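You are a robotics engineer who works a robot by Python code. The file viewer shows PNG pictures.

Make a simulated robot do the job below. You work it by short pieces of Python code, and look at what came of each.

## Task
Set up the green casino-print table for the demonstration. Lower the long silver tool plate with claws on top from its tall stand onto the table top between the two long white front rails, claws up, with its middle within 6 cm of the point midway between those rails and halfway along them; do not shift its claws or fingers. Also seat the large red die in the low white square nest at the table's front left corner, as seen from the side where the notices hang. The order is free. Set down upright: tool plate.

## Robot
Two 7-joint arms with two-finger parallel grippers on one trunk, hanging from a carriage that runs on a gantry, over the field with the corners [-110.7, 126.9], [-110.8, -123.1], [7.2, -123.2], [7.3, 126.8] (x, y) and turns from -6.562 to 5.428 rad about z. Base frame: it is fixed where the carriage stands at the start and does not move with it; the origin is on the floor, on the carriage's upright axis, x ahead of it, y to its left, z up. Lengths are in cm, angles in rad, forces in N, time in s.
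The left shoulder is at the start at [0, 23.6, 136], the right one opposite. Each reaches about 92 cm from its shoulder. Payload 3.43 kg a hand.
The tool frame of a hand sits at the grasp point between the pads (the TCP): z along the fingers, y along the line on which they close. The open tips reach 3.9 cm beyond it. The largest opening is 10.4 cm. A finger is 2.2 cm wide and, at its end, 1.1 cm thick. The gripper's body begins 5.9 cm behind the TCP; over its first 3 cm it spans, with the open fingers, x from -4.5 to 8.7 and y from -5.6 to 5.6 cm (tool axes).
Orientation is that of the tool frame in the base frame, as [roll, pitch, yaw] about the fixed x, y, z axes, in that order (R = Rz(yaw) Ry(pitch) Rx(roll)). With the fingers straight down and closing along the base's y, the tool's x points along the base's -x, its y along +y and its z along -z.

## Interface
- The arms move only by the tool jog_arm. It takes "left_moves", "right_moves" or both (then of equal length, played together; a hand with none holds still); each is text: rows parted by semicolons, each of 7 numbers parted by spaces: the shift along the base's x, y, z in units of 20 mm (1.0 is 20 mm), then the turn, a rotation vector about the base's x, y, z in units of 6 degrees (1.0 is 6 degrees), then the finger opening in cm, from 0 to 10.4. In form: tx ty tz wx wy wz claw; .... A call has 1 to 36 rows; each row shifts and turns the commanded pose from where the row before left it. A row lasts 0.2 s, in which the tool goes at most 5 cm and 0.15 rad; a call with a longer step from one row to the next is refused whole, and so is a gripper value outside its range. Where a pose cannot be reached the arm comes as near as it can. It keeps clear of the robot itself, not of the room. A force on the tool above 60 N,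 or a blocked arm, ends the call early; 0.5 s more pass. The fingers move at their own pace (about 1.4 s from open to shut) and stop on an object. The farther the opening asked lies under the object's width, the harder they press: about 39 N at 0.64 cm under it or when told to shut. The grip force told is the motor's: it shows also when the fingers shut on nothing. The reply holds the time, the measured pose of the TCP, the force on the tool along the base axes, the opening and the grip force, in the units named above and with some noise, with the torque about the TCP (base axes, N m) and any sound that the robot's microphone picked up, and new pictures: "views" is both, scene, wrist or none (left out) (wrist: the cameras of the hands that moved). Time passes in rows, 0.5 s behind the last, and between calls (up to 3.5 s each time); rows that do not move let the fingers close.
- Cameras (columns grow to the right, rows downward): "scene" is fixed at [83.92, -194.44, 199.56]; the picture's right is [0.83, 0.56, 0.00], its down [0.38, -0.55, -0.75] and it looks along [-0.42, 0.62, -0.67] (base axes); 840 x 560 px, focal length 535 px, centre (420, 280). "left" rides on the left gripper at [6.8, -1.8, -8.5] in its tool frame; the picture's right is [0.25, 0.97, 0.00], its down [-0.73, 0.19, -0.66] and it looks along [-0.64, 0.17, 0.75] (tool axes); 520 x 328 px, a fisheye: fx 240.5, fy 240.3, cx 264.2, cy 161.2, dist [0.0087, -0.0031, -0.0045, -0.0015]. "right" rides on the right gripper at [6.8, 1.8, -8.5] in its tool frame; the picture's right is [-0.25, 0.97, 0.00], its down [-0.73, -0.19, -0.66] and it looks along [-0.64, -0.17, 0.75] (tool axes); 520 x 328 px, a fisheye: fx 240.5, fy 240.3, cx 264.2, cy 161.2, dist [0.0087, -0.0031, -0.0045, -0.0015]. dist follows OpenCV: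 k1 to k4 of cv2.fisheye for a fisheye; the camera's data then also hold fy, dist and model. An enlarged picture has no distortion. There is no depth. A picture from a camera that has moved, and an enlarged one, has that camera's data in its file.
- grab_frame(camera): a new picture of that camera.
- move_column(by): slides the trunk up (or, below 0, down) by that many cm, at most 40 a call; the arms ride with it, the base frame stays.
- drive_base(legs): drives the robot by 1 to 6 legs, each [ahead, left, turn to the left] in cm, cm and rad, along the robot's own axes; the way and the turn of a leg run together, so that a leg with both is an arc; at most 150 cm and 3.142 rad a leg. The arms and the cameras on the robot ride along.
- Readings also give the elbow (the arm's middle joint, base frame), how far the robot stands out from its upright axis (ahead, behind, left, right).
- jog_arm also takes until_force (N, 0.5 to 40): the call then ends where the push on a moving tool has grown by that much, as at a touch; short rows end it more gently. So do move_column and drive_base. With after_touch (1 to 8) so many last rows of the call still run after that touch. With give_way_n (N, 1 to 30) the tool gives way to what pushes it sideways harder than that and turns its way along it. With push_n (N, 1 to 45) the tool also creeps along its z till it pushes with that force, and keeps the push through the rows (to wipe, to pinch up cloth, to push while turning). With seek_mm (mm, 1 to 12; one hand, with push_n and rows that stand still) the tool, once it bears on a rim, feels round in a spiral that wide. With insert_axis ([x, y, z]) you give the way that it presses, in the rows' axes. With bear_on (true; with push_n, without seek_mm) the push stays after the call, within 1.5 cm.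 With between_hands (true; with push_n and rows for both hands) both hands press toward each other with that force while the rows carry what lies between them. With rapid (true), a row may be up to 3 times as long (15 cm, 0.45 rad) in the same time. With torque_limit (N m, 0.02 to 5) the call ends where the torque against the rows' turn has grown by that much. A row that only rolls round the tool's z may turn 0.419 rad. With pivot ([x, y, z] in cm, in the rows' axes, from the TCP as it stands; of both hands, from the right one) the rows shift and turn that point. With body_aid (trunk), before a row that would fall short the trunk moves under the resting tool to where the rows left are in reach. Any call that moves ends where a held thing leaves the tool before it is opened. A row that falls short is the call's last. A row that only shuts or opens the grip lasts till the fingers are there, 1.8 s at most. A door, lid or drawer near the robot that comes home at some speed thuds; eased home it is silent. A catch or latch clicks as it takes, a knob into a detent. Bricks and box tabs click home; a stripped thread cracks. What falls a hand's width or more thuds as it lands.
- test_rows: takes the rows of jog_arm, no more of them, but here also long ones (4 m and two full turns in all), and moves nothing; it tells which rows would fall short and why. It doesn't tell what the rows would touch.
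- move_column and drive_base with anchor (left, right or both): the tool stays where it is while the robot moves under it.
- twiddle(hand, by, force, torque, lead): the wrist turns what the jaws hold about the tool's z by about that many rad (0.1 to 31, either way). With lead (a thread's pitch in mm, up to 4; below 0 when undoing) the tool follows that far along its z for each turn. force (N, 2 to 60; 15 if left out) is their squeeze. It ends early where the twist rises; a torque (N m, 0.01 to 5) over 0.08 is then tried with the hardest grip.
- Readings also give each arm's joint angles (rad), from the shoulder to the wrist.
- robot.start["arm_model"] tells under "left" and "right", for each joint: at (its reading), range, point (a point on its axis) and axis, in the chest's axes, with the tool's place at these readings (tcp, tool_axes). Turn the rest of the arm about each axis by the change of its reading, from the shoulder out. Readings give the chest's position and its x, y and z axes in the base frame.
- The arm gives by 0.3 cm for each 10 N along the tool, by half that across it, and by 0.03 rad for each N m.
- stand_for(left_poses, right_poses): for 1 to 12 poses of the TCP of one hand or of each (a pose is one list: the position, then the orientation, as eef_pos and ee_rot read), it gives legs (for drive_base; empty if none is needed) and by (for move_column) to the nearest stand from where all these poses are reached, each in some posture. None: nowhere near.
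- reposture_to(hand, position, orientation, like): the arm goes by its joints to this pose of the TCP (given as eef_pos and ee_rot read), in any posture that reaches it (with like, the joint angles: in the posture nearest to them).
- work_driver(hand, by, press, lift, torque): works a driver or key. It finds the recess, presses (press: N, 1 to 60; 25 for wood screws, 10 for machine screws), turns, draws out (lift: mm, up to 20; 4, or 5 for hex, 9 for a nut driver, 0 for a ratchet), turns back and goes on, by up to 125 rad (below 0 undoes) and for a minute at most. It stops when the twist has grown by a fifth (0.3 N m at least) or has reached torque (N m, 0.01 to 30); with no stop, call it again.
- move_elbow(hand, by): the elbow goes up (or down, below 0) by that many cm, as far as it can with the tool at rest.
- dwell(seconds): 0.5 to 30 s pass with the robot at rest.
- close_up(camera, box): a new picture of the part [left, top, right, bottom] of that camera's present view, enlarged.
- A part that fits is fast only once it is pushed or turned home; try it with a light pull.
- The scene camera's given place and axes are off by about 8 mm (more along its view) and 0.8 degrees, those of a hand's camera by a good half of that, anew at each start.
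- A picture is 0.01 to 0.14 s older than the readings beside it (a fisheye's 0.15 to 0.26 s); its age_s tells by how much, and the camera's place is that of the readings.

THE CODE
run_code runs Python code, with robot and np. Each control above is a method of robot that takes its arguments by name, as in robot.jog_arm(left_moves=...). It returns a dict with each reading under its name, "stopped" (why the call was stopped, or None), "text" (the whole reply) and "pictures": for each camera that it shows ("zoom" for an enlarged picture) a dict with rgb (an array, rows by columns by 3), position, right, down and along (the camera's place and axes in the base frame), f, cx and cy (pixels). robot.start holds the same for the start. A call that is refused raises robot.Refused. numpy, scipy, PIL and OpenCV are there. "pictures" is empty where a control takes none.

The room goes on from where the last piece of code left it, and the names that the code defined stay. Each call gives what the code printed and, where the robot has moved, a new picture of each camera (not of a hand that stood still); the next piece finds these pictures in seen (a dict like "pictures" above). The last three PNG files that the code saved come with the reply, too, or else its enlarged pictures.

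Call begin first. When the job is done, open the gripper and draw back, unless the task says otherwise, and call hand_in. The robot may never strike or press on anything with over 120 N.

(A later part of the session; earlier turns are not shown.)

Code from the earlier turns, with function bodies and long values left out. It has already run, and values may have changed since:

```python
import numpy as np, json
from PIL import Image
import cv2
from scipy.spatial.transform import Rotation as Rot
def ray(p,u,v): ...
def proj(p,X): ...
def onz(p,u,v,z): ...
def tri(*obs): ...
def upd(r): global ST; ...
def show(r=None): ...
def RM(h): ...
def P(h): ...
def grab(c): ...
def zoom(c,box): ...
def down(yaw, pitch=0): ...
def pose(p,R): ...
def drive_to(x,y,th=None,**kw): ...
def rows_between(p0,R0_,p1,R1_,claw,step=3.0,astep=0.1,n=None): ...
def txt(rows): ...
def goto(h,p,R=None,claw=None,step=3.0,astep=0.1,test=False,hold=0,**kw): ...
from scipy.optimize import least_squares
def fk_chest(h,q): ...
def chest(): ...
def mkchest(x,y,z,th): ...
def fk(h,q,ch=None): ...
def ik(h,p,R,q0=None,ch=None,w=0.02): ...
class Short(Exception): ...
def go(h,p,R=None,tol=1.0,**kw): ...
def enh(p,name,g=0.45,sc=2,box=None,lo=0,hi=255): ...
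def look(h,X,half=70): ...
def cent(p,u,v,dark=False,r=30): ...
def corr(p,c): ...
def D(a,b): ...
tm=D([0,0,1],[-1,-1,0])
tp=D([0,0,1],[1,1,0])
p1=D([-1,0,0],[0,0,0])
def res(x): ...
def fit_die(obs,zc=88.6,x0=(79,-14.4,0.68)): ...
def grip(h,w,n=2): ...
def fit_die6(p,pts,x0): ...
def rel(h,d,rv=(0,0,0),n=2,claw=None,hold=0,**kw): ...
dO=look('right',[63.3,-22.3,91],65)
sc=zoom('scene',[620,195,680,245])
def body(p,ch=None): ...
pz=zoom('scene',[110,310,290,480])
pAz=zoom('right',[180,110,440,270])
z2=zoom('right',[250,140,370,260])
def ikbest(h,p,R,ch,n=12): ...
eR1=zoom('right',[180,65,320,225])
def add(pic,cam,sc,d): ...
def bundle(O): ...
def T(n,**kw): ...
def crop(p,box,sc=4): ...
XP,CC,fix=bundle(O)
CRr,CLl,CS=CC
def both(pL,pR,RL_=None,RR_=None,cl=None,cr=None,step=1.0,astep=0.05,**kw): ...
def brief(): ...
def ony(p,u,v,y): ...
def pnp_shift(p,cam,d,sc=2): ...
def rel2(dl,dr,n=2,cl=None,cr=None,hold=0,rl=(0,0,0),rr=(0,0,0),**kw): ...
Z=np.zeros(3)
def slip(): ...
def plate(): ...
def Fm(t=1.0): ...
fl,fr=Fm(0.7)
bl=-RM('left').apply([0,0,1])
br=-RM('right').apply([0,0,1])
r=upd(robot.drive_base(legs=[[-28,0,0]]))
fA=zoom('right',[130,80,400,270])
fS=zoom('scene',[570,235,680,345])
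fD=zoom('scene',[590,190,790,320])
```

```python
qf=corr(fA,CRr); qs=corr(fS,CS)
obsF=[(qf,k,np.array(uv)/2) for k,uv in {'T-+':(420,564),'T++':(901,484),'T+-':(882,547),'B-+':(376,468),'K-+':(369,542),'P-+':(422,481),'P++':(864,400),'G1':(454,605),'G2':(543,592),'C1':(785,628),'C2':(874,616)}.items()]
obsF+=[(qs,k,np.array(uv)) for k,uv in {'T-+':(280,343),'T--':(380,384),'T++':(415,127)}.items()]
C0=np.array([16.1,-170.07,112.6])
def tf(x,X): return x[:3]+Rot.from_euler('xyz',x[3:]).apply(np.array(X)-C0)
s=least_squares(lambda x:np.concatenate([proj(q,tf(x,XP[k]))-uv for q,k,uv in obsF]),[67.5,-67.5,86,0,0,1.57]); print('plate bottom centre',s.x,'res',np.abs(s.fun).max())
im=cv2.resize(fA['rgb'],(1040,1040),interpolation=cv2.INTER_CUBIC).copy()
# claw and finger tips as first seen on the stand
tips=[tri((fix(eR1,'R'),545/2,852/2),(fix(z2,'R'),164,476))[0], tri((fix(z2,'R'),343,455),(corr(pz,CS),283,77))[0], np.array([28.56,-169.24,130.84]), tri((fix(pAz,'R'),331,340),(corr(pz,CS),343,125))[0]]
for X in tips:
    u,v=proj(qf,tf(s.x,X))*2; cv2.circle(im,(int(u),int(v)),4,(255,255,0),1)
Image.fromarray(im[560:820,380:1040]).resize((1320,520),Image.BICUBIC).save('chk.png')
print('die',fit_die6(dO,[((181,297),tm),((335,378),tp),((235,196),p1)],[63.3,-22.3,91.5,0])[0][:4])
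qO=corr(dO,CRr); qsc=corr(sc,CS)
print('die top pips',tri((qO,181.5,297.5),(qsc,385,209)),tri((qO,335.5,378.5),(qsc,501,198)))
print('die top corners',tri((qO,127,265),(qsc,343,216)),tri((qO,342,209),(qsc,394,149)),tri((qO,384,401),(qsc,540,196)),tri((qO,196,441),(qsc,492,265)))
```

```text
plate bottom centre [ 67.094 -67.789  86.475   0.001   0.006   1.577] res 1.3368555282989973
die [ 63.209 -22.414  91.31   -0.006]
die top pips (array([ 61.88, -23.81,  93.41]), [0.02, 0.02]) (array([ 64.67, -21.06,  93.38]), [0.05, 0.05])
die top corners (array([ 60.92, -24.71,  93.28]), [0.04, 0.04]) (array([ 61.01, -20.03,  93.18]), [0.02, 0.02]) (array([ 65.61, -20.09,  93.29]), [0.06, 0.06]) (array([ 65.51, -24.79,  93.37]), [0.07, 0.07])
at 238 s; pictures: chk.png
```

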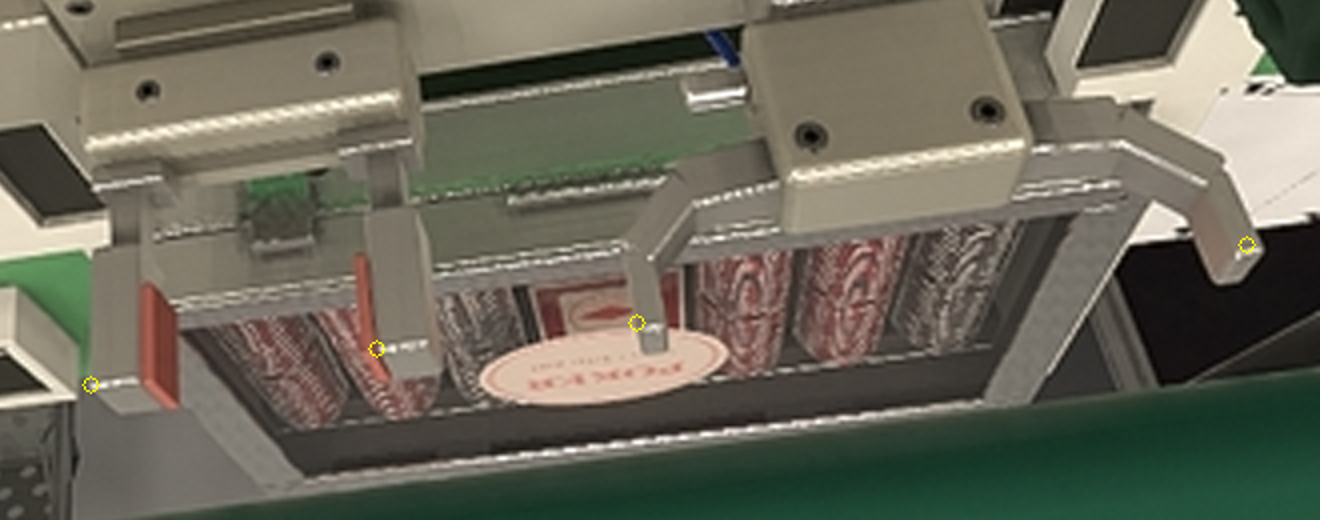

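Request:
hand_in()

```text
Handed in.
```

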